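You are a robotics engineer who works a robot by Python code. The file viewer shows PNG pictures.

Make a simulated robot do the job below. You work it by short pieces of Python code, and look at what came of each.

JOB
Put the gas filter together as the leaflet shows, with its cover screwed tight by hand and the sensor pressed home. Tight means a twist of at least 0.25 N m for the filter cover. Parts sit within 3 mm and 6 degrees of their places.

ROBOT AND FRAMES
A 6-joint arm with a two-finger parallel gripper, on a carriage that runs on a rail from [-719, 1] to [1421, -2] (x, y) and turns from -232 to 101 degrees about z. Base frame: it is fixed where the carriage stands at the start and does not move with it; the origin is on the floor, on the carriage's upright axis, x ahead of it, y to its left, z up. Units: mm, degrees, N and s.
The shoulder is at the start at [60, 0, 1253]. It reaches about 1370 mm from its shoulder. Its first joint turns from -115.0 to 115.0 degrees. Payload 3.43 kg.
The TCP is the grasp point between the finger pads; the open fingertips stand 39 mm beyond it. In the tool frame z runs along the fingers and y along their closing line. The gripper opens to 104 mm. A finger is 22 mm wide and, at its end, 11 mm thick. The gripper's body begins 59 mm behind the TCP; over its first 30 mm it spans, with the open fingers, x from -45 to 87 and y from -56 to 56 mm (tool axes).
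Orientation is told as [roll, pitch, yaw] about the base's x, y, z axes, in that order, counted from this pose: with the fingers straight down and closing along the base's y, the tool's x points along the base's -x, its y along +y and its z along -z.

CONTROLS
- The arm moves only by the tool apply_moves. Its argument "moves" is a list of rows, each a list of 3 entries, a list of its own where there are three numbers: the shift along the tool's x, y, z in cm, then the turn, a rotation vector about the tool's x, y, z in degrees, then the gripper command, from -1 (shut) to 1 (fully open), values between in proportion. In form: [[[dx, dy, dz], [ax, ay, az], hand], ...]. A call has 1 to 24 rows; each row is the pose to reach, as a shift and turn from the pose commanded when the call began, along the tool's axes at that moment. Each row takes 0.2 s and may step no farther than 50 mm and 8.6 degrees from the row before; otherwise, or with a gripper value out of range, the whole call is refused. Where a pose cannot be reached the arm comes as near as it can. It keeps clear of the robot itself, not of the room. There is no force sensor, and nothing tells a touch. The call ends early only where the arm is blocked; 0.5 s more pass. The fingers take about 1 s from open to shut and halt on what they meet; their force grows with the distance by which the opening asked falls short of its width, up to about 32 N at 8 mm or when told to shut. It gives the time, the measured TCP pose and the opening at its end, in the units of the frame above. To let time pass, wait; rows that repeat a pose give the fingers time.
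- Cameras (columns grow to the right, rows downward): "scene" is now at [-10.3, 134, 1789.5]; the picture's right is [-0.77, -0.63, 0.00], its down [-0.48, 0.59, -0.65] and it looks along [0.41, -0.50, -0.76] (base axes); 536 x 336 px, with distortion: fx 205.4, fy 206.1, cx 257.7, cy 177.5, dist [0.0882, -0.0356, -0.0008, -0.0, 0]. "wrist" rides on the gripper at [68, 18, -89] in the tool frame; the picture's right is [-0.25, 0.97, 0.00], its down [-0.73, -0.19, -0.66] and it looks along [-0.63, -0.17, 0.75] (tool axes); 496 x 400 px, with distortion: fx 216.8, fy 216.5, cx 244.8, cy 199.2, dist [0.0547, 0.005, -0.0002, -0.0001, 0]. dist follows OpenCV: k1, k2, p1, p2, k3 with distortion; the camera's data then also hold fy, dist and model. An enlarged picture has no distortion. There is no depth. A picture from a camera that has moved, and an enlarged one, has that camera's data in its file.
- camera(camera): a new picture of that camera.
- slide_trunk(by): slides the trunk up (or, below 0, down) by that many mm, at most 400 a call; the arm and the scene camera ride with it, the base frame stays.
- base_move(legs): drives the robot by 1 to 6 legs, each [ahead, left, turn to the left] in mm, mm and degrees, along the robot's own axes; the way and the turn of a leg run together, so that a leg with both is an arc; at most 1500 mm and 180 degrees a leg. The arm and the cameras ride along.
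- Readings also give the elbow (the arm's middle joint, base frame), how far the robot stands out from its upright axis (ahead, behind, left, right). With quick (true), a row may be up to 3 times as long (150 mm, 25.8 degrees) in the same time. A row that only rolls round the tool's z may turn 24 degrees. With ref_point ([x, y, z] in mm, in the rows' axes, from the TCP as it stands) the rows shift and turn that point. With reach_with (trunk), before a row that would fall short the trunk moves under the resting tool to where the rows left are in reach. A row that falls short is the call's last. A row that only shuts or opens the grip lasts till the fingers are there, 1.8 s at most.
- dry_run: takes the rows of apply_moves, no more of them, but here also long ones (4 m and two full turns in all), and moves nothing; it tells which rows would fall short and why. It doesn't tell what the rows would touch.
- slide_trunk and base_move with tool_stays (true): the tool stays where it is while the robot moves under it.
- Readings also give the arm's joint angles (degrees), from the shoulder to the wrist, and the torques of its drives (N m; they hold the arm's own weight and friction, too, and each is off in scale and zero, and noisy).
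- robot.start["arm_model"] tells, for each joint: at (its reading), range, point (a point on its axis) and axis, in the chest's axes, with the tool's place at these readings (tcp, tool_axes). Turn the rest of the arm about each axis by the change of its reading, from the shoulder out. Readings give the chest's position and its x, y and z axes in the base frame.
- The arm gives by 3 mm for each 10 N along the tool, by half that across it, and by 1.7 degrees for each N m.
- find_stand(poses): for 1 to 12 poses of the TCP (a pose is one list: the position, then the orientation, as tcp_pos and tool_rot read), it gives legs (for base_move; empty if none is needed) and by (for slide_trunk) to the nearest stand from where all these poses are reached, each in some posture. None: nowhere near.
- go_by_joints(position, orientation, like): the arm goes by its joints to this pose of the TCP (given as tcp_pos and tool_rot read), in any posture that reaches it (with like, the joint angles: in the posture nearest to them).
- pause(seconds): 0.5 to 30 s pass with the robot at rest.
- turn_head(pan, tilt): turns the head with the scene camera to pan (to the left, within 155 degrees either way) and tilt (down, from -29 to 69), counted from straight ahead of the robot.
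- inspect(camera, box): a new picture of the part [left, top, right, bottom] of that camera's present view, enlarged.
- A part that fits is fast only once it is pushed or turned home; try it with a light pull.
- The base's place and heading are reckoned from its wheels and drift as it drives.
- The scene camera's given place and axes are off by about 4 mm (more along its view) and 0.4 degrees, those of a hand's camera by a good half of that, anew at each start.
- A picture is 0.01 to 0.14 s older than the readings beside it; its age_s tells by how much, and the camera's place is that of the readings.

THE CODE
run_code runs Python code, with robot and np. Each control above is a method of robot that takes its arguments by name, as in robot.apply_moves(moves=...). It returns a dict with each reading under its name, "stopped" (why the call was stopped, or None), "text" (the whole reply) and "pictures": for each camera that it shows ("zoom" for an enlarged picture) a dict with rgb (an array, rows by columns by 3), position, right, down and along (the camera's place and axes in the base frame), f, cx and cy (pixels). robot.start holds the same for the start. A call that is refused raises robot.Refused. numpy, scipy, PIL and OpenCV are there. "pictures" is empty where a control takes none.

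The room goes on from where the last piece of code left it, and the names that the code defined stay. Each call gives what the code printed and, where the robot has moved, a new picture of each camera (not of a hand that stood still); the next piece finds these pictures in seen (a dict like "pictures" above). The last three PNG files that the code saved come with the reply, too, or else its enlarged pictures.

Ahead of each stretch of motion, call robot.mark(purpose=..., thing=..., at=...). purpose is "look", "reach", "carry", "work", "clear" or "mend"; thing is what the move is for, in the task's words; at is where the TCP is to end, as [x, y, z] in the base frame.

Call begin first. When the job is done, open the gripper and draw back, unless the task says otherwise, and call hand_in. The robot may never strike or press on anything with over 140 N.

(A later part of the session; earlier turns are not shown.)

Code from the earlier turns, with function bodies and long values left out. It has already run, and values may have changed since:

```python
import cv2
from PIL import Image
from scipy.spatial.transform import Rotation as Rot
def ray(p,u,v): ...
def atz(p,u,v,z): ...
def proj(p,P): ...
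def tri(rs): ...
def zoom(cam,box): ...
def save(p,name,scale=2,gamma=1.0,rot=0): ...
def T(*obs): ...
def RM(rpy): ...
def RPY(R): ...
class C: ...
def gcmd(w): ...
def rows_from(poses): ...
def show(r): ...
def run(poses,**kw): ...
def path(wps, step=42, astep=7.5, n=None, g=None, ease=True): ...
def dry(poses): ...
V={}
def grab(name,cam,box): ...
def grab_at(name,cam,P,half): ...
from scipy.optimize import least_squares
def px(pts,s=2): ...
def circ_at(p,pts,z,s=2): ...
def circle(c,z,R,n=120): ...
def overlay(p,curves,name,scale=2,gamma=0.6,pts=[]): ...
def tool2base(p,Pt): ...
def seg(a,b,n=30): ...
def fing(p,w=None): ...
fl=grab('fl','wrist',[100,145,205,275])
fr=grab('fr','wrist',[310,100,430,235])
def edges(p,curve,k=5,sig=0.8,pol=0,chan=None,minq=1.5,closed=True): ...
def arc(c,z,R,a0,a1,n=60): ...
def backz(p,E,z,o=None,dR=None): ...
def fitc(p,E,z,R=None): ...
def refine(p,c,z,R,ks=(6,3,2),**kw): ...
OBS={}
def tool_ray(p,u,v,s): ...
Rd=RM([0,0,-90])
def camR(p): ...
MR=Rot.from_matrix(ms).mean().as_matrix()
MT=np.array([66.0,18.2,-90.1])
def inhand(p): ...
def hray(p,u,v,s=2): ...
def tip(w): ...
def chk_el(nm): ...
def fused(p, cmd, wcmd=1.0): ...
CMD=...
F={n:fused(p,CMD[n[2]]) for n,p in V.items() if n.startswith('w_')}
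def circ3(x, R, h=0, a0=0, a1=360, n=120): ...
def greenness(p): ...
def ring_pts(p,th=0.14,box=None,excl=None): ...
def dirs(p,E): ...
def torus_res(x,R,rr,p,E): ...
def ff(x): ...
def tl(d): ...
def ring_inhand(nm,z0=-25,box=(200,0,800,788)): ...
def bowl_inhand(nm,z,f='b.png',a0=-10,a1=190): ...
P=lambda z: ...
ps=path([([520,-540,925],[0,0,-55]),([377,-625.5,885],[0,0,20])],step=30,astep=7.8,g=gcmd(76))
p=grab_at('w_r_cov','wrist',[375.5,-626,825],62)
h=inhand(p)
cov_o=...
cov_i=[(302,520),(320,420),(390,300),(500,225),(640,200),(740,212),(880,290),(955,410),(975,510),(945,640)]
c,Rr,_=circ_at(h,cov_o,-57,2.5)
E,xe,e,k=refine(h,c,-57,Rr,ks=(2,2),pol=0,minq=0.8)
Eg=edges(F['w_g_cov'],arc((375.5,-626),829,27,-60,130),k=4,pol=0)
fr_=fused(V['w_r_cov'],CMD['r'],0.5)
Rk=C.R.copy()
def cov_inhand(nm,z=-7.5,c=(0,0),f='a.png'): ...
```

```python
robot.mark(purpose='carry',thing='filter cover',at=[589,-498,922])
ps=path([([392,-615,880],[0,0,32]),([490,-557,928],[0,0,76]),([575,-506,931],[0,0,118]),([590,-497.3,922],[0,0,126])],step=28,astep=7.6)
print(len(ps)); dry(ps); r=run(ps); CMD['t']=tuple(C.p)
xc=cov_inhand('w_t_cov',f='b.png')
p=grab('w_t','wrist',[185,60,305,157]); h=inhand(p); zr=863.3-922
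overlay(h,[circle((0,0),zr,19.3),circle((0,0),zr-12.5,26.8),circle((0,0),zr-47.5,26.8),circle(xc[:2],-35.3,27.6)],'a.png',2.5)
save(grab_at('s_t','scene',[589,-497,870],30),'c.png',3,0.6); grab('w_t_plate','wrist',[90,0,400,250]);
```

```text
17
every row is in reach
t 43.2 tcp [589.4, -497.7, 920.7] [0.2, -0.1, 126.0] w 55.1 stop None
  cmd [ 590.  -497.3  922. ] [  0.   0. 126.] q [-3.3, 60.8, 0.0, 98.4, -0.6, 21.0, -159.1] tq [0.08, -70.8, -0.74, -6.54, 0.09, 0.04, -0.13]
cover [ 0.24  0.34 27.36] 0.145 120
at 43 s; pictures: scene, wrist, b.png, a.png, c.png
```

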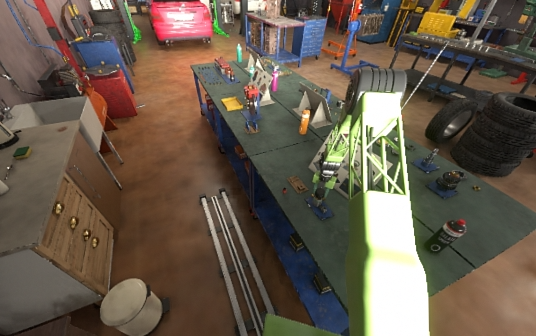

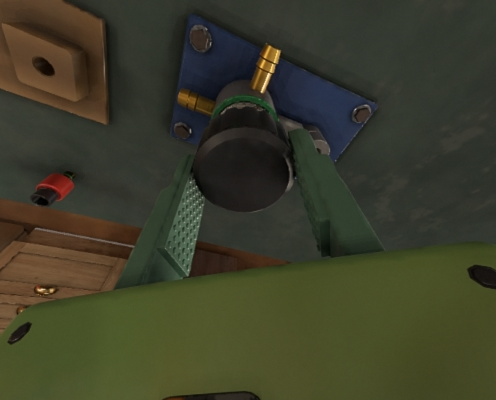

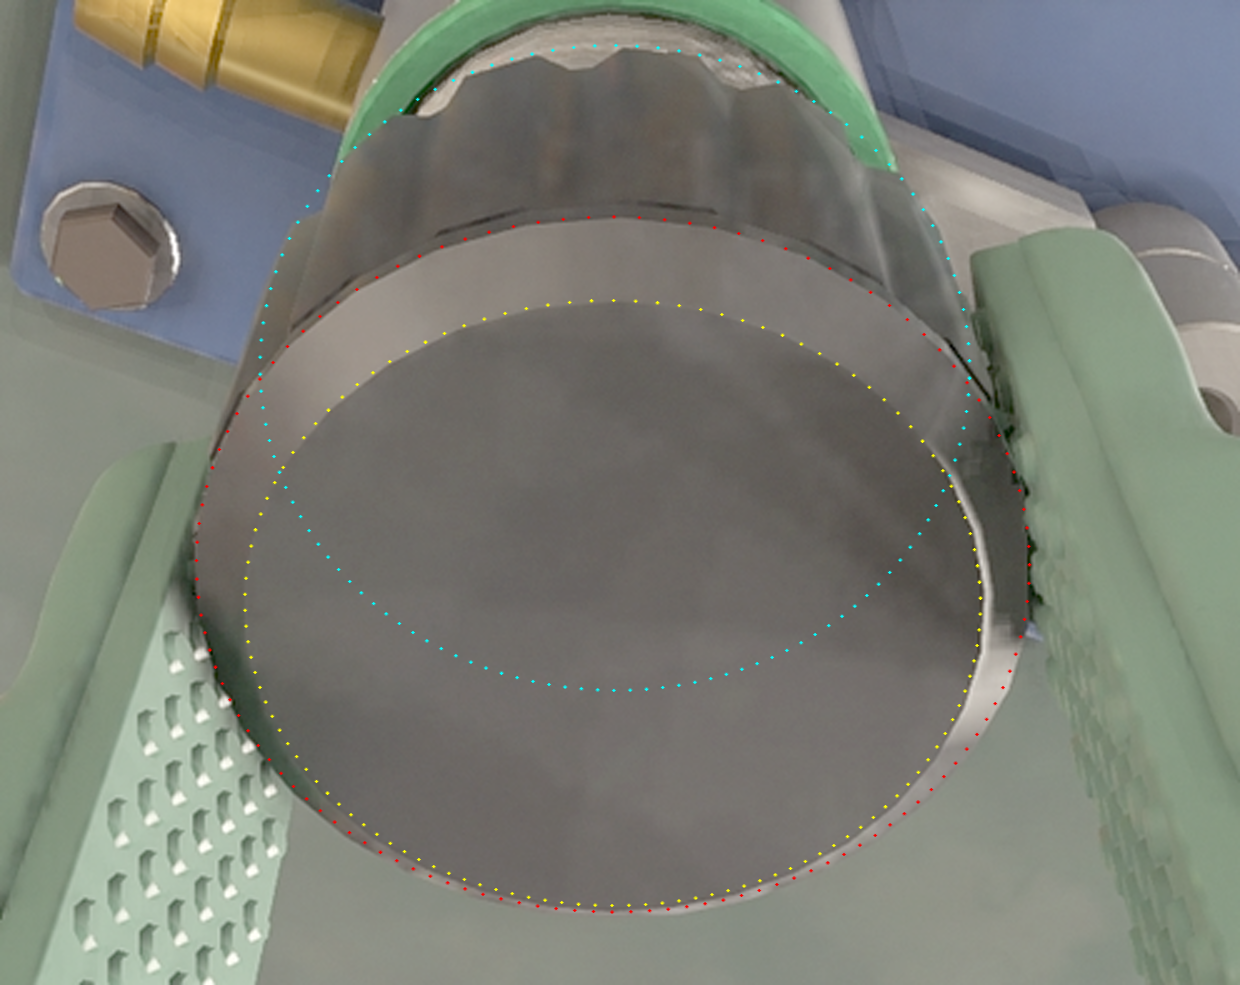

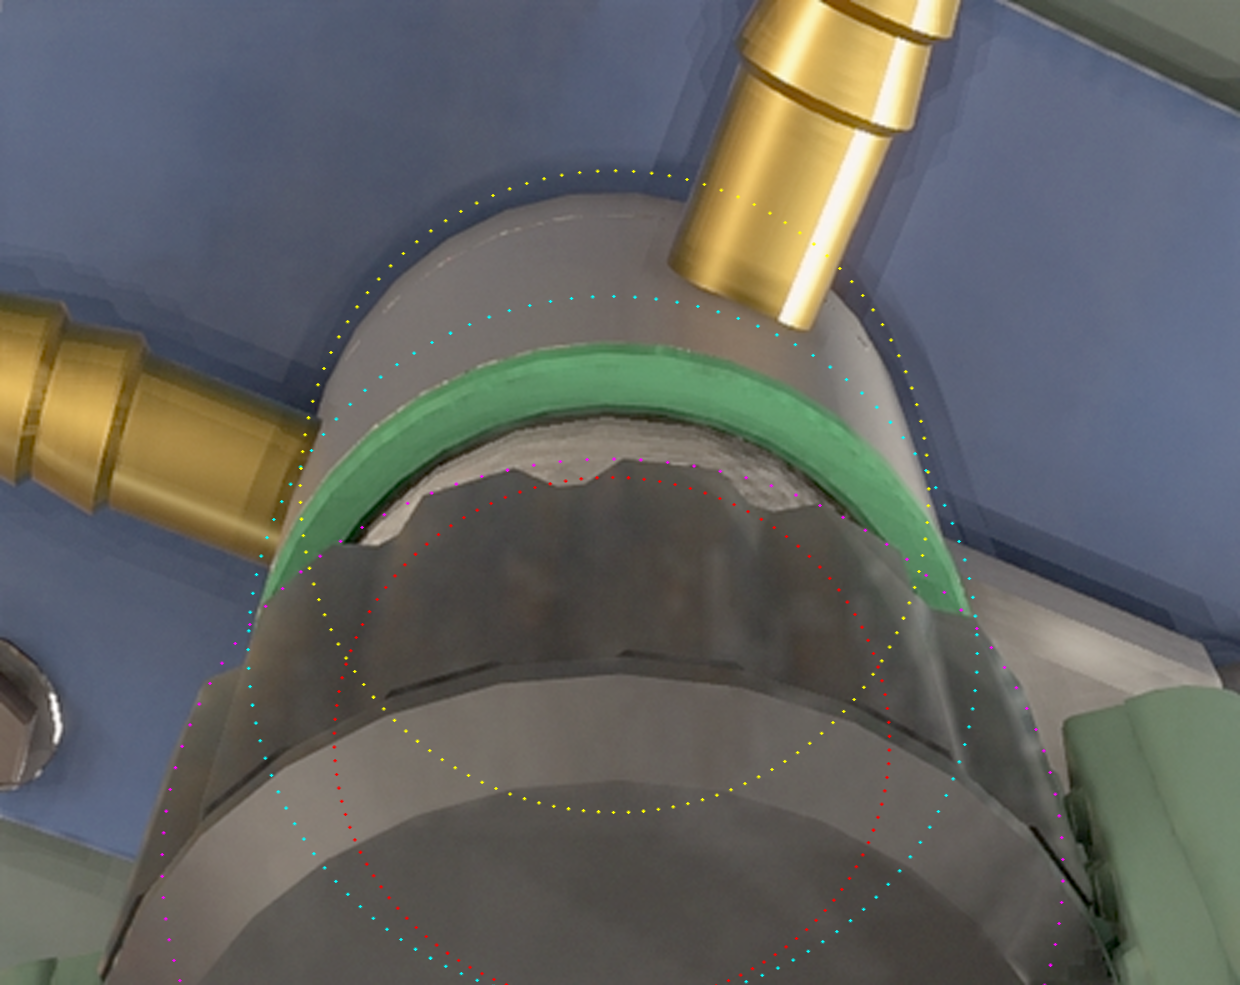

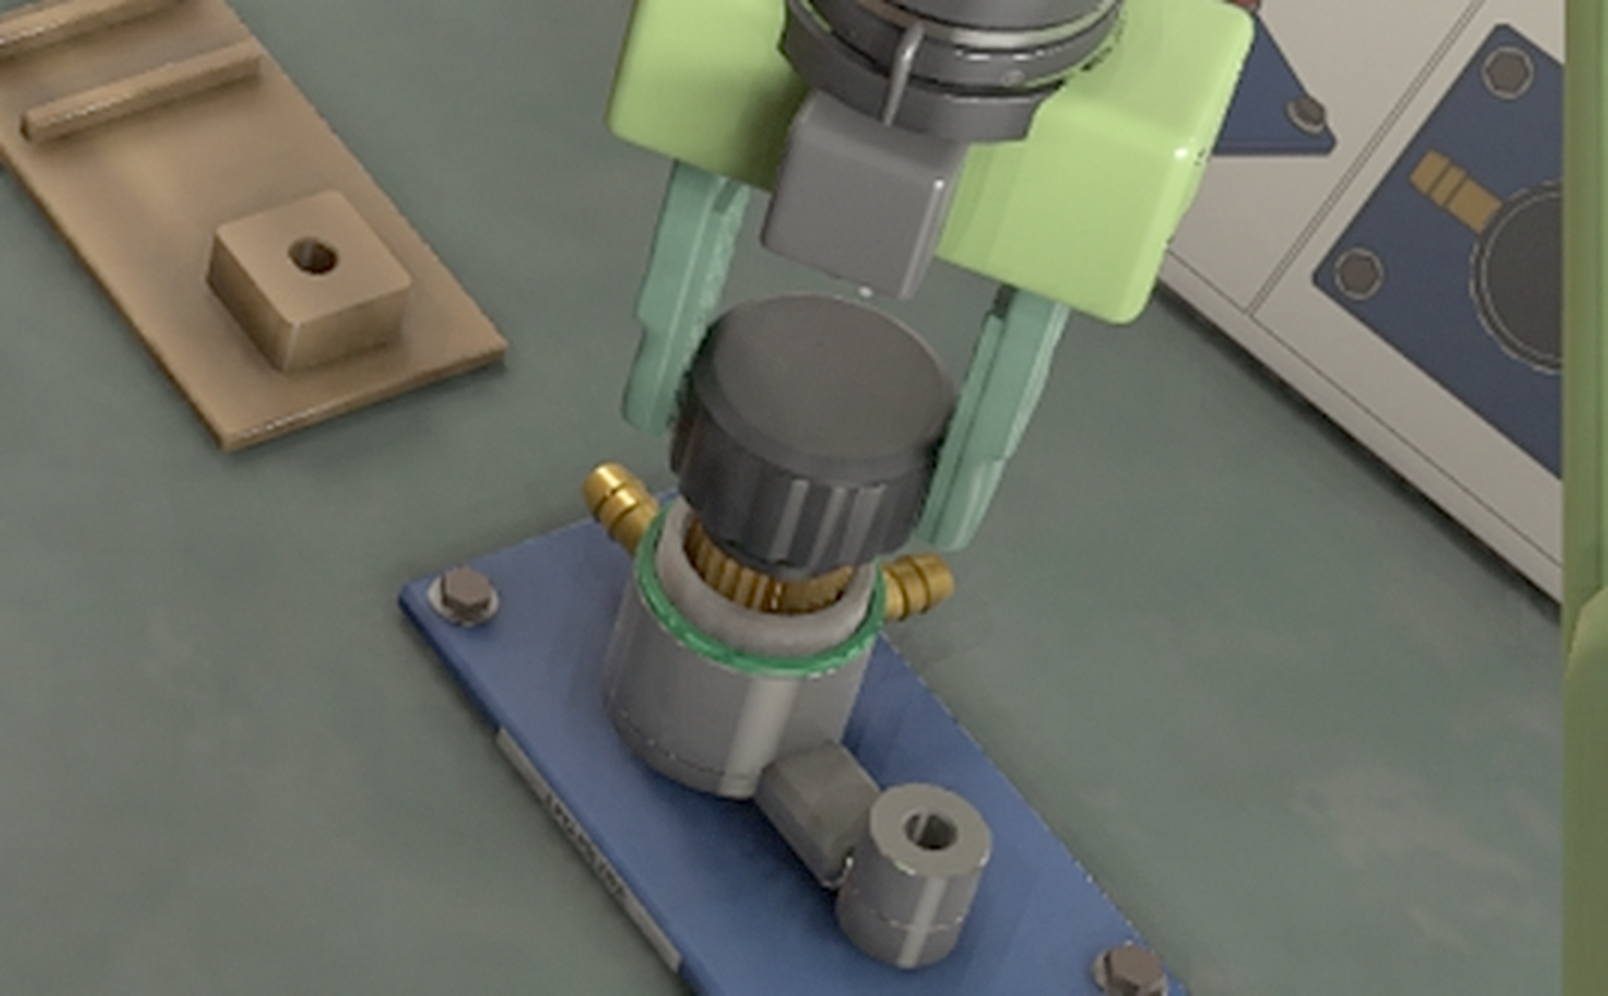

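```python
def bolt_centre(p,P,dbg=None):
    q=proj(p,P)[0]; H,W=p['rgb'].shape[:2]
    if not(8<q[0]<W-8 and 8<q[1]<H-8): return None
    s=0.1; n=110
    gx,gy=np.meshgrid(np.arange(-n,n+1)*s,np.arange(-n,n+1)*s)
    Q=proj(p,np.c_[P[0]+gx.ravel(),P[1]+gy.ravel(),np.full(gx.size,P[2])])
    a=(255*(p['rgb']/255.)**0.6).astype(np.float32)
    im=cv2.remap(a,Q[:,0].reshape(gx.shape).astype(np.float32),Q[:,1].reshape(gx.shape).astype(np.float32),cv2.INTER_CUBIC)
    im=cv2.GaussianBlur(im,(0,0),1.5)
    ref=np.median(im[n-15:n+15,n-15:n+15].reshape(-1,3),0)
    m=(np.abs(im-ref).max(2)<11)&(np.abs((im[...,0]-im[...,2])-(ref[0]-ref[2]))<9)
    m=cv2.morphologyEx(m.astype(np.uint8),cv2.MORPH_OPEN,cv2.getStructuringElement(cv2.MORPH_ELLIPSE,(15,15)))
    nl,lab=cv2.connectedComponents(m); 
    if lab[n,n]==0: return None
    m=(lab==lab[n,n]).astype(np.uint8)
    cs,_=cv2.findContours(m,cv2.RETR_EXTERNAL,cv2.CHAIN_APPROX_NONE); m=np.zeros_like(m); cv2.drawContours(m,cs,-1,1,-1)
    A=m.sum()*s*s; c=np.array([P[0]+gx[m>0].mean(),P[1]+gy[m>0].mean(),P[2]])
    if dbg is not None:
        v=np.clip(im,0,255).astype(np.uint8).copy(); cv2.drawContours(v,cs,-1,(255,0,0),1); dbg.append(v)
    return proj(p,c)[0],A,c
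CMD.update(l=None,m=None,n=(590.2,-496.6,911),o=(590.1,-496.6,886),p=None,s=(378.7,-622.9,836.5))
F={n:fused(p,CMD.get(n[2])) for n,p in V.items() if n.startswith('w_')}
B0=dict(A=(488,-537,811.5),B=(488.5,-461.5,811.5),C=(633.5,-461.5,811.5),D=(633.5,-537,811.5))
dbg=[];BO={}
for n in ['w_b_all','w_b_sock','w_b_bowl','w_c_sock','w_g_plate','w_i_plate','w_j_plate','w_k_plate','w_t_plate']:
    for b,P in B0.items():
        o=bolt_centre(F[n],np.array(P,float),dbg)
        if o is not None:
            BO[(n,b)]=o; print(n,b,round(o[1],1),o[2].round(1)); cv2.putText(dbg[-1],n[2:]+b,(3,15),0,0.5,(255,255,0))
while len(dbg)%6: dbg.append(np.zeros_like(dbg[0]))
Image.fromarray(np.vstack([np.hstack(dbg[i:i+6]) for i in range(0,len(dbg),6)])).save('a.png')
```

```text
w_b_all A 83.0 [ 487.4 -536.4  811.5]
w_b_all B 81.3 [ 487.8 -461.7  811.5]
w_b_all C 89.4 [ 637.6 -462.   811.5]
w_b_all D 87.6 [ 637.1 -536.9  811.5]
w_b_sock A 90.7 [ 487.2 -536.9  811.5]
w_b_sock B 87.5 [ 487.6 -462.1  811.5]
w_b_bowl D 87.8 [ 637.3 -537.4  811.5]
w_c_sock A 345.0 [ 486.1 -536.1  811.5]
w_c_sock B 89.5 [ 486.6 -462.5  811.5]
w_g_plate A 82.1 [ 488.3 -536.6  811.5]
w_g_plate B 86.2 [ 488.4 -461.6  811.5]
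w_g_plate D 87.1 [ 638.2 -537.1  811.5]
w_i_plate A 82.4 [ 487.9 -536.1  811.5]
w_i_plate B 88.0 [ 488.3 -461.   811.5]
w_i_plate D 87.0 [ 638.6 -536.6  811.5]
w_j_plate A 82.4 [ 487.9 -536.2  811.5]
w_j_plate B 86.9 [ 488.2 -461.3  811.5]
w_j_plate D 17.7 [ 633.3 -535.9  811.5]
w_k_plate A 91.8 [ 488.3 -534.3  811.5]
w_t_plate A 86.5 [ 488.1 -531.9  811.5]
w_t_plate B 480.6 [ 488.5 -461.7  811.5]
at 43 s; pictures: a.png
```

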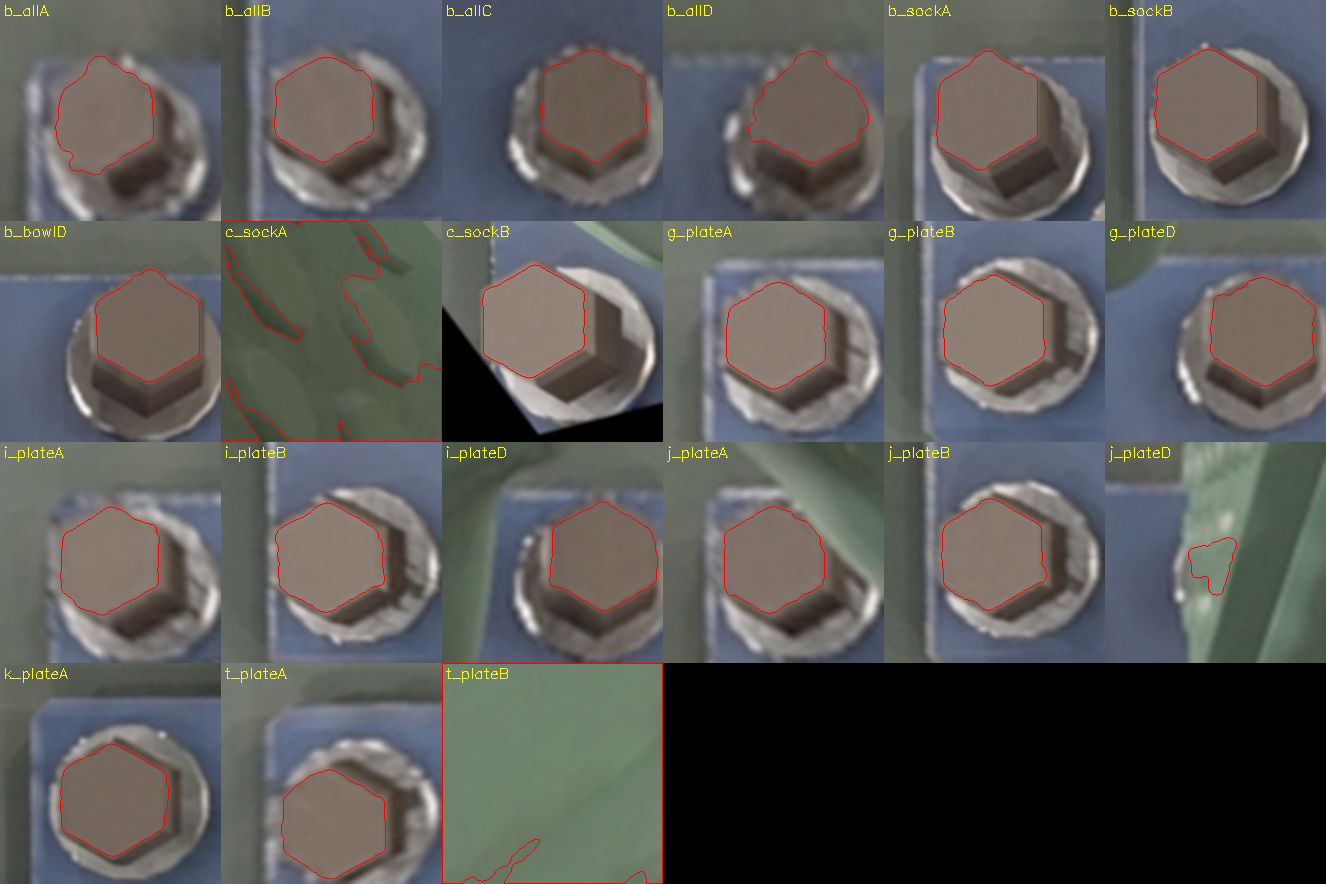

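```python
B0=dict(A=(489,-534.5,814),B=(489,-459.5,814),C=(638,-460,814),D=(638,-535,814))
for b in 'ACD': grab_at('w_t_'+b,'wrist',B0[b],42)
grab('w_t_sens','wrist',[12,155,95,222])
F={n:fused(p,CMD.get(n[2])) for n,p in V.items() if n.startswith('w_')}
use={'w_b_all':'BC','w_b_sock':'AB','w_b_bowl':'D','w_c_sock':'B','w_g_plate':'ABCD','w_g_sock':'A','w_i_plate':'ABCD','w_j_plate':'BC','w_k_plate':'AD','w_t_A':'A','w_t_C':'C','w_t_D':'D','w_c_el':'C','w_e_el':'','w_q_sock':'A'}
dbg=[];BO={}
for n,bs in use.items():
    for b in bs:
        o=bolt_centre(F[n],np.array(B0[b],float),dbg)
        if o is not None:
            cv2.putText(dbg[-1],n[2:]+b,(3,15),0,0.5,(255,255,0)); print(n,b,round(o[1],1),o[2].round(1))
            if 78<o[1]<95: BO[(n,b)]=o
while len(dbg)%6: dbg.append(np.zeros_like(dbg[0]))
Image.fromarray(np.vstack([np.hstack(dbg[i:i+6]) for i in range(0,len(dbg),6)])).save('a.png')
# socket top outline
for n in ('w_b_sock','w_g_sock','w_i_sock','w_j_sock','w_p_sock','w_q_sock'):
    c,R=(521.8,-498.8),12.6
    E=edges(F[n],circle(c,839,R),k=8,pol=-1); x,e,k=fitc(F[n],E,839)
    E,x,e,k=refine(F[n],x[:2],839,x[2],ks=(2,2),pol=-1); print(n,x,e,k); OBS[(n,'sock_o')]=E
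for n,z in (('w_j',0),('w_h',0),('w_q',0)):
    c,R=(589.2,-498),19.3
    for k in (8,2,2):
        E=edges(F[n],arc(c,863.3,R,10,170,100),k=k,pol=1); x,e,kk=fitc(F[n],E,863.3); c,R=x[:2],x[2]
    print(n,x,e,kk); OBS[(n,'bowl_in')]=E
save(V['w_t_sens'],'b.png',2,0.6)
```

```text
w_b_all B 79.9 [ 489.  -460.4  814. ]
w_b_all C 86.8 [ 637.4 -460.8  814. ]
w_b_sock A 89.4 [ 488.5 -535.   814. ]
w_b_sock B 86.0 [ 488.9 -460.8  814. ]
w_b_bowl D 86.5 [ 637.1 -535.5  814. ]
w_c_sock B 87.6 [ 488.9 -461.1  814. ]
w_g_plate A 80.2 [ 489.6 -535.4  814. ]
w_g_plate B 84.2 [ 489.8 -461.3  814. ]
w_g_plate C 87.6 [ 638.5 -461.7  814. ]
w_g_plate D 84.9 [ 637.9 -535.9  814. ]
w_g_sock A 85.8 [ 489.5 -535.7  814. ]
w_i_plate A 80.3 [ 489.7 -534.6  814. ]
w_i_plate B 85.1 [ 490.  -460.5  814. ]
w_i_plate C 88.5 [ 638.6 -461.   814. ]
w_i_plate D 82.9 [ 638.1 -535.   814. ]
w_j_plate B 84.7 [ 489.8 -460.9  814. ]
w_j_plate C 88.6 [ 638.2 -461.5  814. ]
w_k_plate A 88.8 [ 489.2 -534.2  814. ]
w_t_A A 90.7 [ 489.3 -532.1  814. ]
w_t_C C 95.4 [ 637.7 -458.5  814. ]
w_t_D D 90.7 [ 637.1 -532.9  814. ]
w_c_el C 63.9 [ 638.3 -460.   814. ]
w_q_sock A 56.7 [ 486.9 -534.4  814. ]
w_b_sock [ 521.44 -498.87   13.09] 0.055 120
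w_g_sock [ 521.97 -499.26   12.76] 0.053 120
w_i_sock [ 521.74 -498.79   12.79] 0.051 120
w_j_sock [ 521.7  -498.95   12.74] 0.061 116
w_p_sock [ 521.27 -498.98   12.78] 0.051 120
w_q_sock [ 520.66 -499.16   12.77] 0.057 106
w_j [ 588.97 -498.16   19.32] 0.037 97
w_h [ 588.85 -498.3    19.35] 0.041 97
w_q [ 588.21 -498.42   19.41] 0.038 97
at 43 s; pictures: a.png, b.png
```

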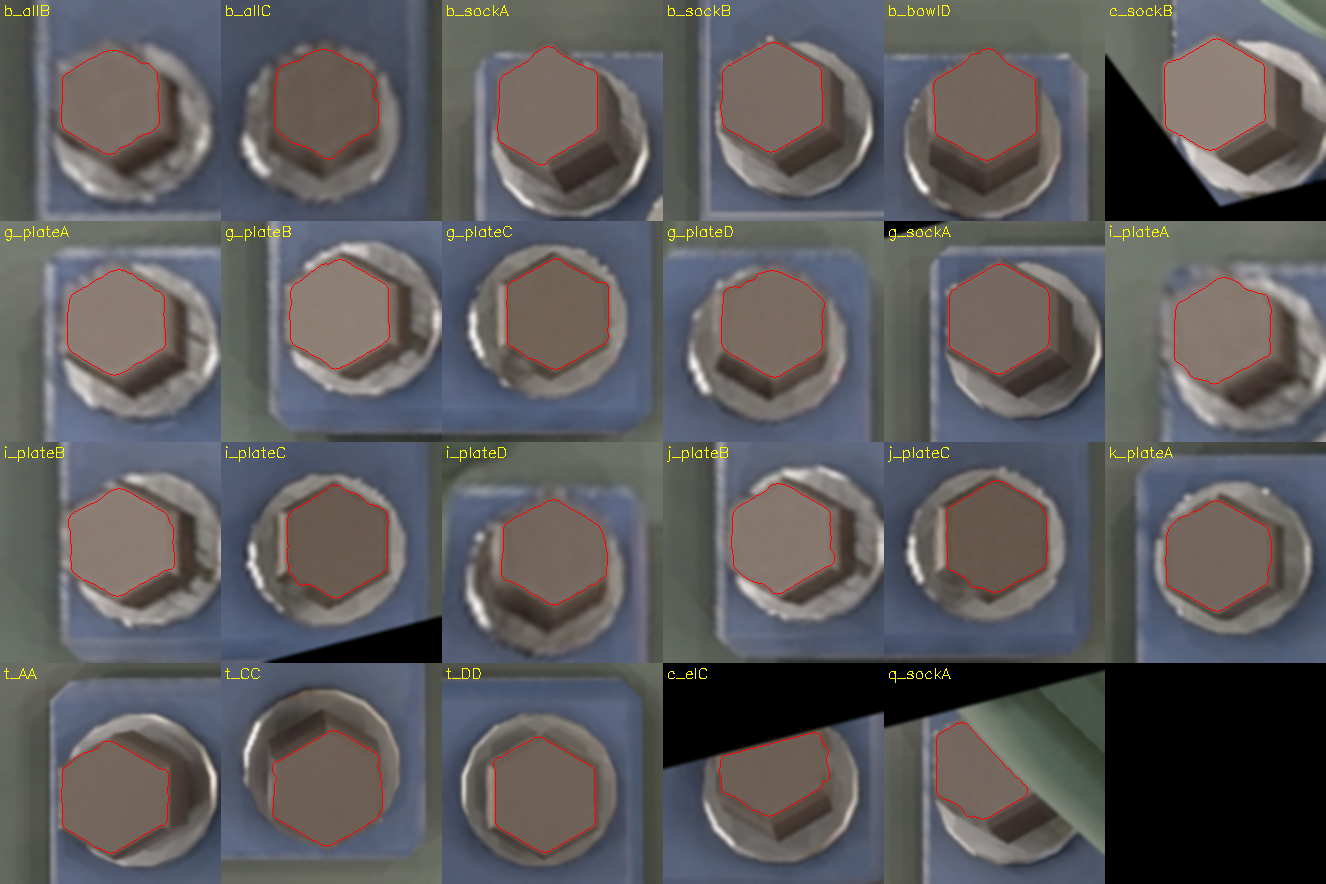

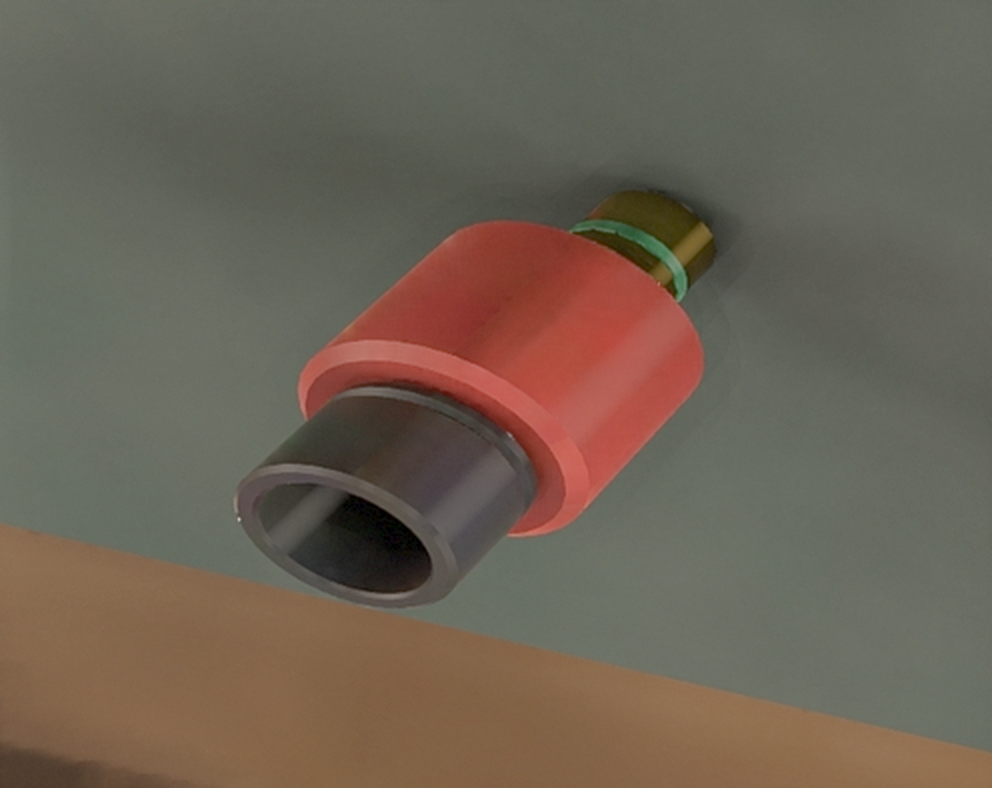

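```python
BO[('w_t_C','C')]=bolt_centre(F['w_t_C'],np.array([637.7,-458.5,814.]))
OBS.pop(('w_b_el','el_top'),None);OBS.pop(('w_c_el','el_top'),None)
def BA(verbose=True):
    st=sorted({n[2] for n,_ in list(BO)+list(OBS)})
    pri={}
    for n in F:
        if n[2] in st and n[2] not in pri: pri[n[2]]=(F[n]['t'],F[n]['R'])
    fingers=[(fl,-1,[(688,79),(804,268),(340,700),(553,905)]),(fr,1,[(340,101),(338,335),(770,643),(708,933)])]
    def unpack(x):
        mt=MT+x[0:3]; mr=Rot.from_rotvec(x[3:6],degrees=True).as_matrix()@MR
        B={b:np.array([x[6+2*i],x[7+2*i],x[14]]) for i,b in enumerate('ABCD')}
        cir={'bowl_in':x[15:19],'sock_o':x[19:23]}
        S={s:(pri[s][0]+x[23+6*i:26+6*i],Rot.from_rotvec(x[26+6*i:29+6*i],degrees=True).as_matrix()@pri[s][1]) for i,s in enumerate(st)}
        return mt,mr,B,cir,S
    def view(n,mt,mr,S):
        q=dict(V[n]); t,R=S[n[2]]; q['position']=t+R@mt; q['right'],q['down'],q['along']=(R@mr).T; return q
    def res(x):
        mt,mr,B,cir,S=unpack(x); out=[x[0:2]/2,x[2:3]/0.05,x[3:6]/0.3]
        for i in range(len(st)): out+=[x[23+6*i:26+6*i]/0.5,x[26+6*i:29+6*i]/0.08]
        for (n,b),o in BO.items():
            q=view(n,mt,mr,S); out.append((backz(q,o[0][None],B[b][2])[0,:2]-B[b][:2])/0.2)
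        for (n,c),E in OBS.items():
            q=view(n,mt,mr,S); cc=cir[c]; Q=backz(q,E,cc[2]); out.append((np.linalg.norm(Q[:,:2]-cc[:2],axis=1)-cc[3])/0.1/np.sqrt(len(E)/3))
        X=[]
        for p,sg,pts in fingers:
            E=px(pts,2.5); d=np.c_[(E[:,0]-p['cx'])/p['f'],(E[:,1]-p['cy'])/p['f'],np.ones(4)]@mr.T
            X.append(mt+d*((sg*52.4-mt[1])/d[:,1])[:,None])
        X=np.array(X); out.append(np.array([X[:,:2,0].mean()/0.35,X[:,2:,0].mean()/0.35,(X[0,:2,2].mean()-X[1,:2,2].mean())/1.0,(X[0,2:,2].mean()-X[1,2:,2].mean())/1.0]))
        res.X=X
        return np.concatenate(out)
    x0=np.r_[np.zeros(6),np.array([B0[b][:2] for b in 'ABCD']).ravel(),814,589,-498,863.3,19.3,521.7,-499,839,12.8,np.zeros(6*len(st))]
    s=least_squares(res,x0,loss='soft_l1'); mt,mr,B,cir,S=unpack(s.x); res(s.x)
    if verbose:
        print('cost',s.cost,'mount',mt.round(2),s.x[3:6].round(2)); print({b:v.round(1).tolist() for b,v in B.items()}); print({c:v.round(2).tolist() for c,v in cir.items()})
        for i,k in enumerate(st): print(k,S[k][0].round(2),RPY(S[k][1]).round(2),s.x[23+6*i:29+6*i].round(2))
        print(res.X.round(1))
    return mt,mr,B,cir,S
mt,mr,B,cir,S=BA()
t,R=S['t']; print('bowl in tool',R.T@(cir['bowl_in'][:3]-t))
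```

```text
cost 43.110379954703845 mount [ 66.52  17.54 -90.1 ] [-0.17  0.09  0.01]
{'A': [489.7, -533.4, 814.6], 'B': [489.9, -459.7, 814.6], 'C': [637.9, -460.2, 814.6], 'D': [637.3, -534.2, 814.6]}
{'bowl_in': [588.58, -497.19, 863.28, 19.33], 'sock_o': [522.22, -497.27, 840.36, 12.67]}
b [ 598.82 -395.56  985.14] [ 3.000e-02 -6.000e-02 -8.991e+01] [ 0.12 -0.64  0.05  0.03 -0.01  0.03]
c [ 662.22 -410.96  930.37] [  0.1   -0.14 -89.83] [-0.06 -0.21  0.23 -0.02 -0.02 -0.01]
g [ 588.98 -496.97  944.2 ] [ 0.000e+00 -4.000e-02 -8.985e+01] [-0.46  0.42 -0.13  0.03  0.   -0.02]
h [ 589.35 -497.26  911.8 ] [-6.000e-02  0.000e+00 -8.983e+01] [-0.02  0.3  -0.04  0.01  0.   -0.  ]
i [ 589.24 -496.98  892.13] [ 2.000e-02 -1.700e-01 -8.985e+01] [-0.27 -0.07 -0.03 -0.05  0.06 -0.01]
j [ 588.93 -497.03  915.13] [-2.000e-02 -8.000e-02 -8.983e+01] [-0.09  0.23  0.12  0.02  0.02  0.03]
k [ 528.66 -574.37  868.55] [ -0.2    9.77 -89.92] [ 0.34 -0.1  -0.1  -0.   -0.01 -0.  ]
p [ 588.78 -497.17  877.73] [ -0.09   0.18 -89.96] [ 0.21  0.14  0.13 -0.01  0.01 -0.  ]
q [ 588.88 -497.43  915.48] [  0.1    0.14 -89.98] [ 0.57  0.23 -0.39 -0.   -0.03 -0.  ]
t [ 589.31 -498.79  921.3 ] [  0.28  -0.13 126.04] [-0.26 -0.56  0.1  -0.03  0.02  0.01]
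[[[ 11.1 -52.4  36.3]
  [-10.5 -52.4  37.6]
  [ 10.9 -52.4 -31.6]
  [-10.5 -52.4 -31.2]]

 [[ 10.8  52.4  36.1]
  [-10.7  52.4  37.6]
  [ 10.4  52.4 -32. ]
  [-10.4  52.4 -31.8]]]
bowl in tool [-1.5862372  -0.62979501 58.01366875]
at 43 s; pictures: none, as the robot has not moved
```

```python
MT,MR=mt.copy(),mr.copy()
h=inhand(V['w_s_cov']); E,xs,e,k=refine(h,(0,0.3),-7.5,27.5,ks=(4,2,2),pol=0,minq=0.8); print(xs,e,k)
cb=t+R@np.array([xs[1],xs[0],35.3]); d=cir['bowl_in'][:2]-cb[:2]; print(cb,d)
cxy=C.p[:2]+d; print(cxy)
robot.mark(purpose='carry',thing='filter cover',at=[588.6,-497.2,897])
Rc=RM([-0.2,0.1,126])
r=run([([*(cxy-d*0.4),917],Rc,-1),([*cxy,910],Rc,-1),([*cxy,904],Rc,-1),([*cxy,900.5],Rc,-1)])
CMD['u']=tuple(C.p)
def plate_pose(tag,bolts='ACD'):
    for b in bolts:
        n='w_%s_%s'%(tag,b); grab_at(n,'wrist',B[b],42); F[n]=fused(V[n],None)
        o=bolt_centre(F[n],B[b])
        if o is not None and 78<o[1]<98: BO[(n,b)]=o
    obs=[(n,b,o) for (n,b),o in BO.items() if n[2:2+len(tag)+1]==tag+'_']
    f0=F[obs[0][0]]
    def rs(x):
        t=f0['t']+x[:3]; R=Rot.from_rotvec(x[3:],degrees=True).as_matrix()@f0['R']; out=[x[:3]/1.0,x[3:]/0.07]
        for n,b,o in obs:
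            q=dict(V[n]); q['position']=t+R@MT; q['right'],q['down'],q['along']=(R@MR).T
            out.append((backz(q,o[0][None],B[b][2])[0,:2]-B[b][:2])/0.2)
        return np.concatenate(out)
    s=least_squares(rs,np.zeros(6)); t=f0['t']+s.x[:3]; R=Rot.from_rotvec(s.x[3:],degrees=True).as_matrix()@f0['R']
    print('pose by',[b for n,b,o in obs],t.round(2),RPY(R).round(2),'cost',round(s.cost,1)); return t,R
t,R=plate_pose('u'); cb=t+R@np.array([xs[1],xs[0],35.3]); print('cover bottom',cb.round(2),'off',(cir['bowl_in'][:2]-cb[:2]).round(2))
xc=cov_inhand('w_u_cov',f='b.png')
save(grab('w_u','wrist',[185,60,305,157]),'a.png',2,0.6)
```

```text
[-0.14  0.81 27.51] 0.066 120
[ 589.71659116 -499.39649906  885.99450497] [-1.13265706  2.20338293]
[ 588.86734294 -495.09661707]
t 44.3 tcp [588.8, -495.9, 900.4] [0.2, -0.1, 125.9] w 55.1 stop None
  cmd [ 588.9 -495.1  900.5] [-2.00e-01  1.00e-01  1.26e+02] q [-3.4, 62.3, 0.0, 98.2, -0.7, 19.6, -158.9] tq [-0.47, -69.93, -0.84, -6.86, 0.09, 0.05, -0.08]
pose by ['A', 'C', 'D'] [ 588.51 -496.92  900.25] [  0.23  -0.17 125.95] cost 0.4
cover bottom [ 588.92 -497.49  864.95] off [-0.34  0.3 ]
cover [-0.12  0.81 27.51] 0.053 120
at 44 s; pictures: scene, wrist, b.png, a.png
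```

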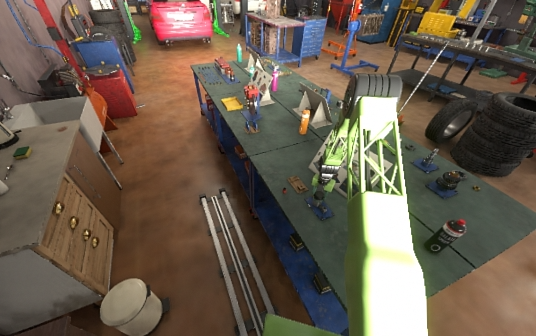

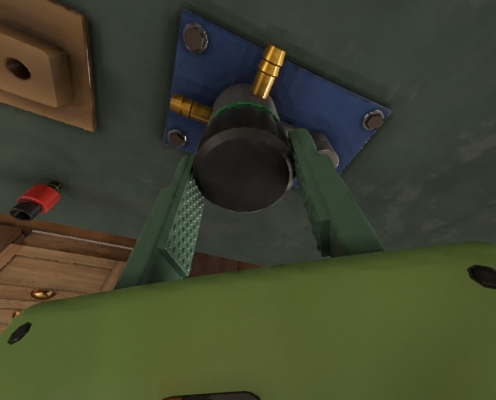

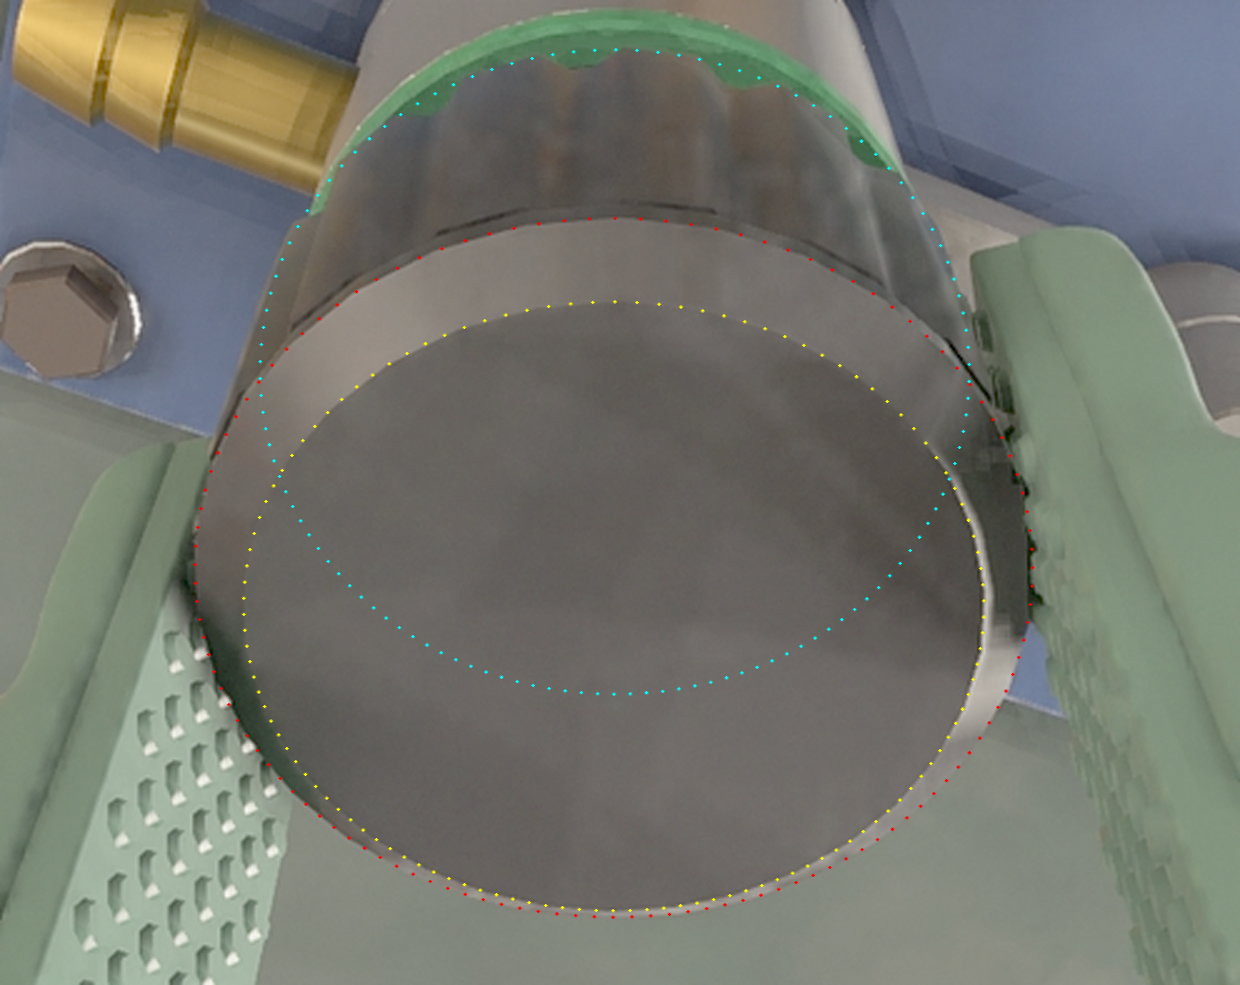

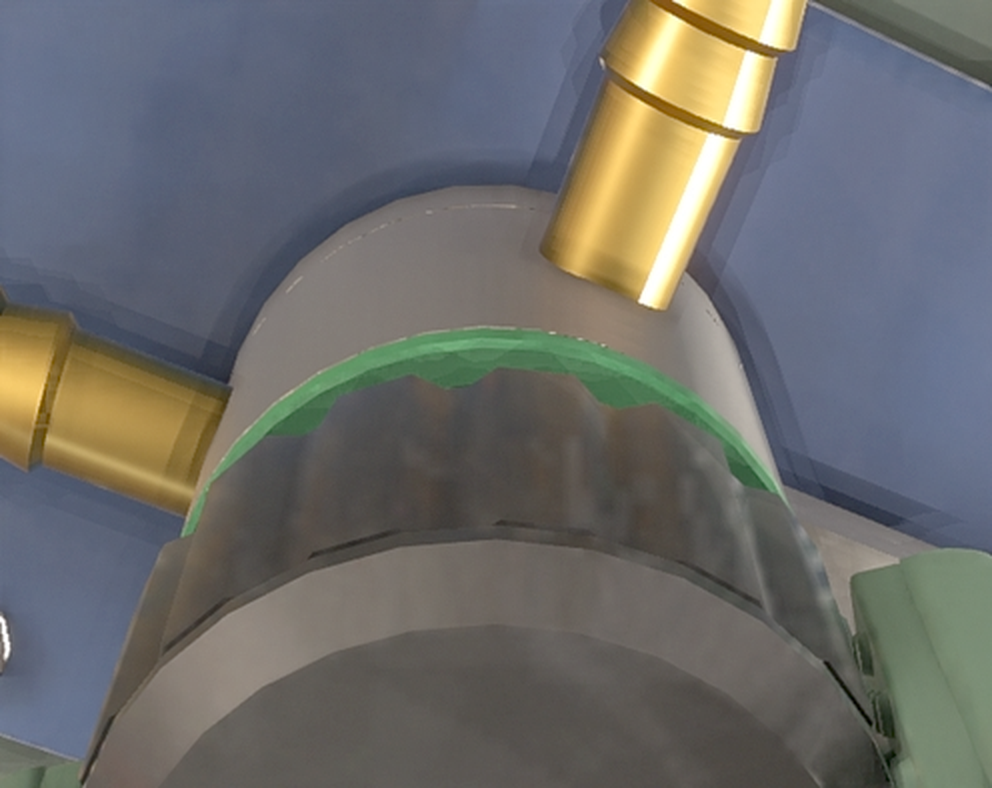

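```python
cxy=cxy+np.array([-0.3,0.3])
r=run([([*cxy,z],Rc,-1) for z in (898,895.5,893.5)])
t,R=plate_pose('v'); cb=t+R@np.array([xs[1],xs[0],35.3]); print('cover bottom',cb.round(2),'off',(cir['bowl_in'][:2]-cb[:2]).round(2))
xc=cov_inhand('w_v_cov',f='b.png')
save(grab_at('s_v','scene',[589,-497,860],30),'c.png',3,0.6)
```

```text
t 45.1 tcp [588.2, -495.2, 895.7] [0.2, -0.2, 125.9] w 55.1 stop None
  cmd [ 588.6 -494.8  893.5] [-2.00e-01  1.00e-01  1.26e+02] q [-3.4, 62.6, 0.0, 98.1, -0.5, 19.5, -159.0] tq [-0.49, -65.46, -0.86, -5.5, 0.02, -0.14, -0.07]
pose by ['A', 'C', 'D'] [ 587.95 -496.07  896.11] [  0.2   -0.29 125.97] cost 0.9
cover bottom [ 588.34 -496.57  860.81] off [ 0.24 -0.63]
cover [-0.09  1.22 27.42] 0.063 120
at 45 s; pictures: scene, wrist, b.png, c.png
```

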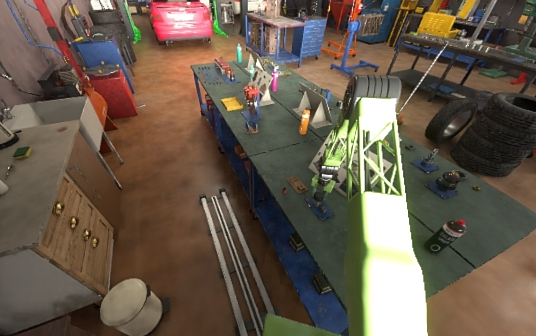

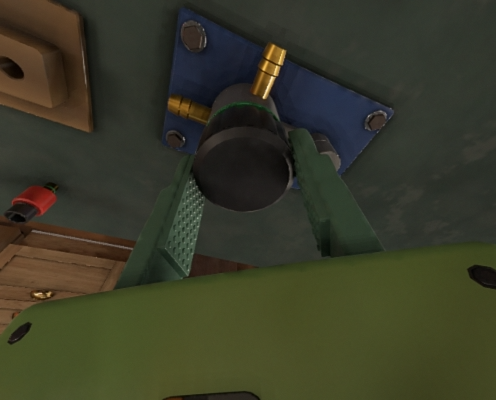

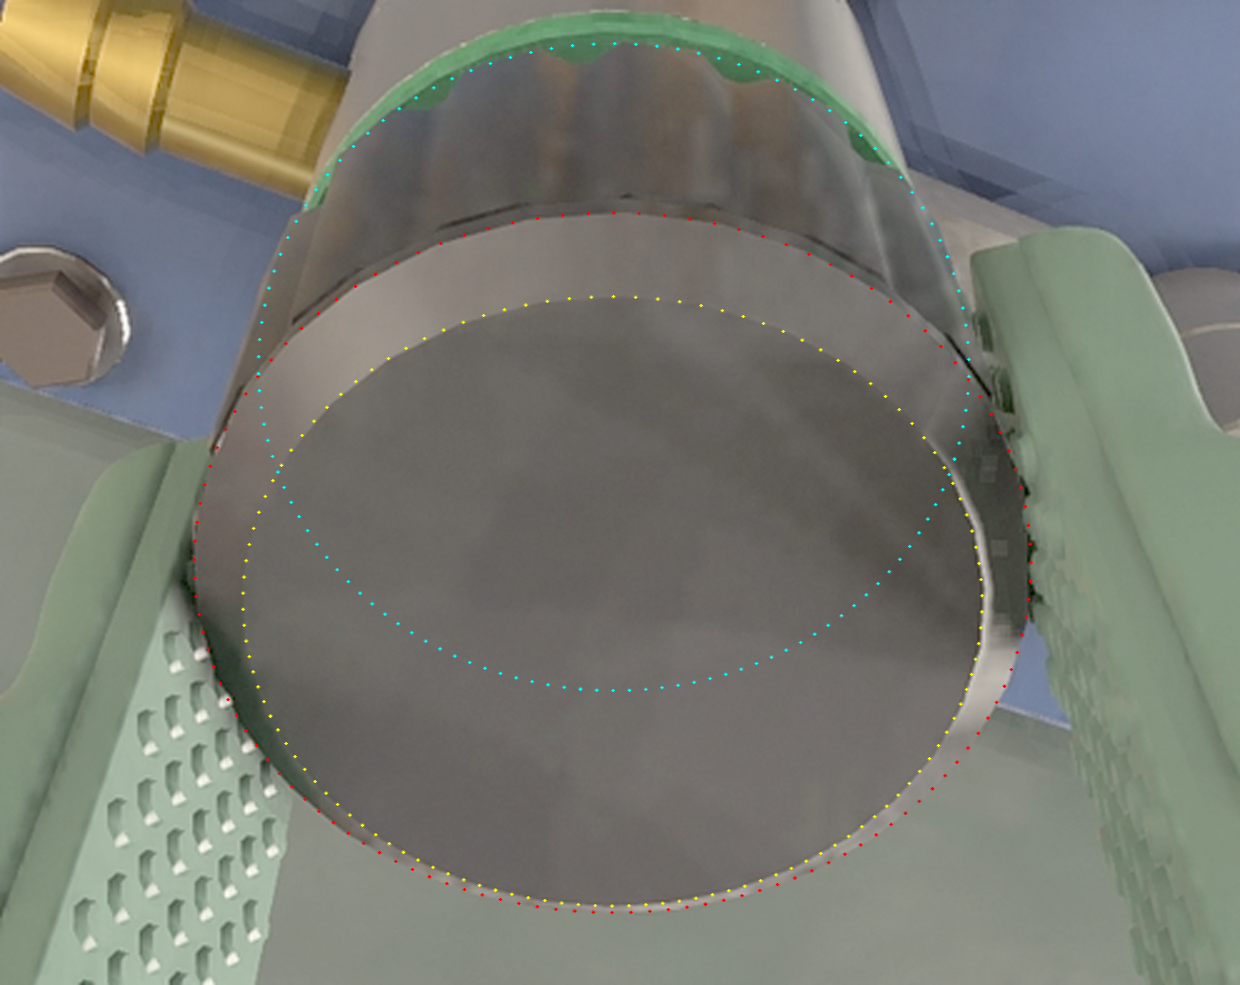

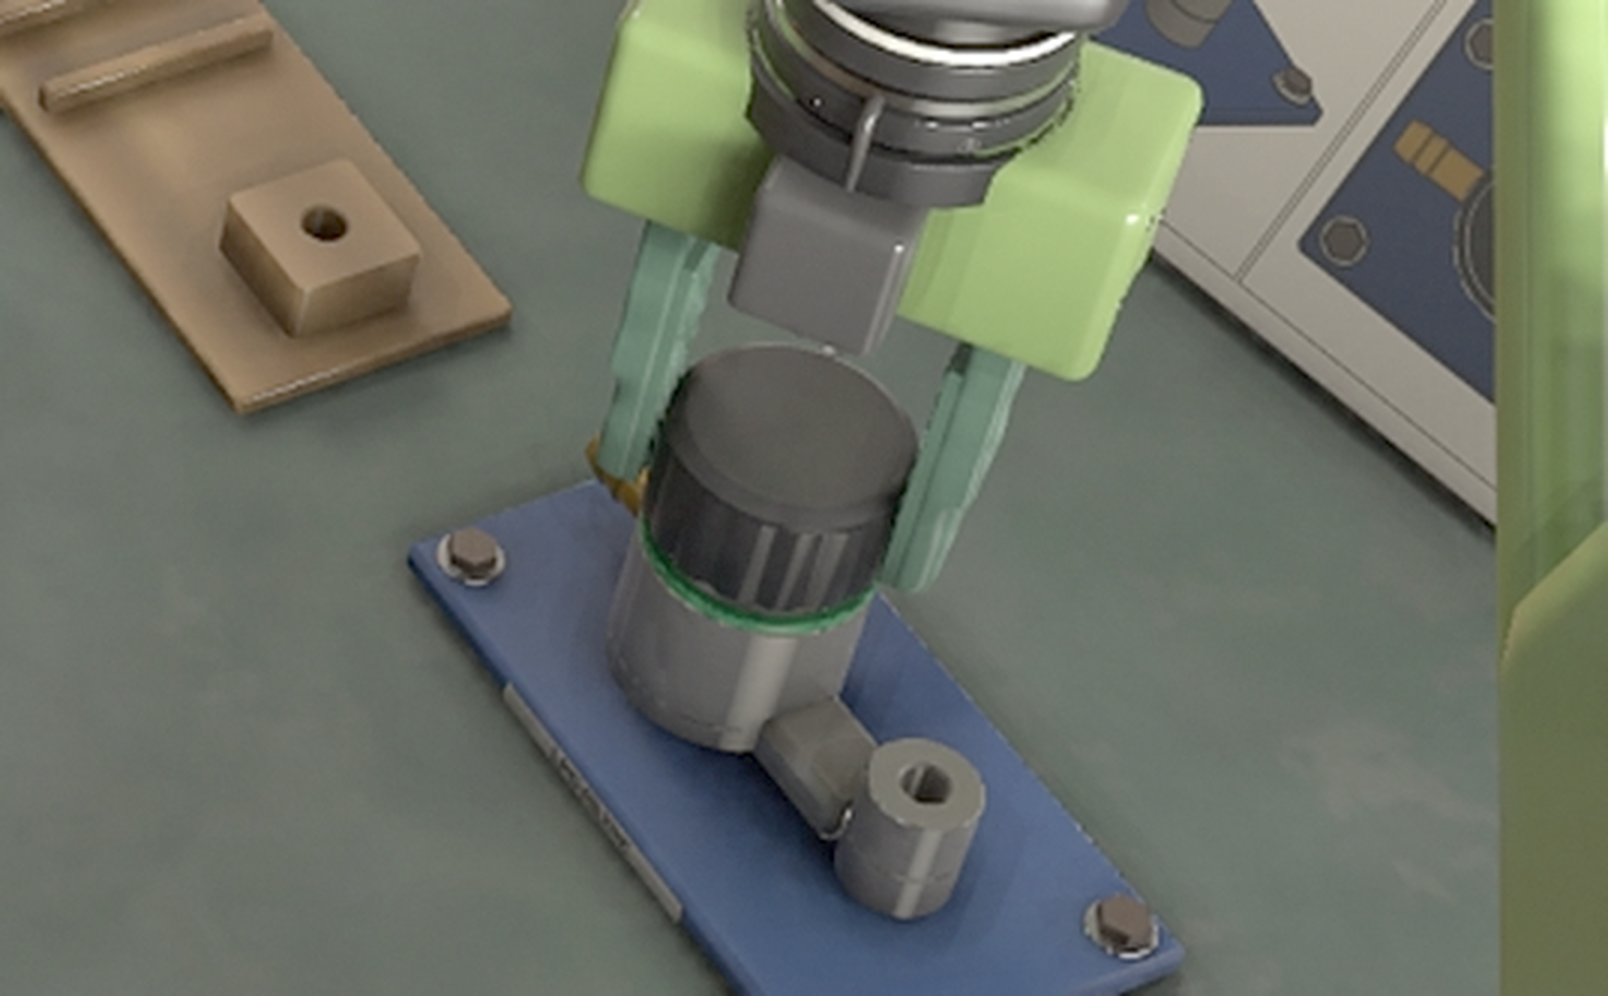

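```python
robot.mark(purpose='work',thing='filter cover',at=[588.6,-497,892])
class SC: pass
SC.yaw=126.; SC.off=np.array([1.4,-0.1,0]); SC.c=C.p+RM([0,0,126])@SC.off+np.array([0.1,-0.3,0]); SC.z=893.5
def screw(dyaw,dz,step=15,g=-1):
    n=max(1,int(np.ceil(abs(dyaw)/step))); ps=[]
    for i in range(1,n+1):
        R=RM([0,0,SC.yaw+dyaw*i/n]); p=SC.c-R@SC.off; p[2]=SC.z+dz*i/n; ps.append((p,R,g))
    r=run(ps); SC.yaw+=dyaw; SC.z+=dz; return r
try:
    r=screw(-120,-1.0)
except robot.Refused as e:
    print('refused',e); r=screw(-120,-1.0,8.3)
t,R=plate_pose('w','ABCD'); cb=t+R@np.array([1.2,-0.1,35.3]); print('cover bottom',cb.round(2))
xc=cov_inhand('w_w_cov',f='b.png')
```

```text
t 47.1 tcp [589.3, -496.3, 895.2] [0.3, -0.1, 6.1] w 55.1 stop None
  cmd [ 591.  -495.9  892.5] [0. 0. 6.] q [-3.3, 62.7, 0.0, 97.7, 0.5, 19.7, -40.2] tq [-1.58, -64.31, -1.05, -5.45, 0.5, -0.12, -0.52]
pose by ['C'] [ 589.15 -496.88  895.73] [ 0.17 -0.18  6.18] cost 0.1
cover bottom [ 588.07 -496.99  860.42]
cover [-0.1   1.2  27.45] 0.052 119
at 47 s; pictures: scene, wrist, b.png
```

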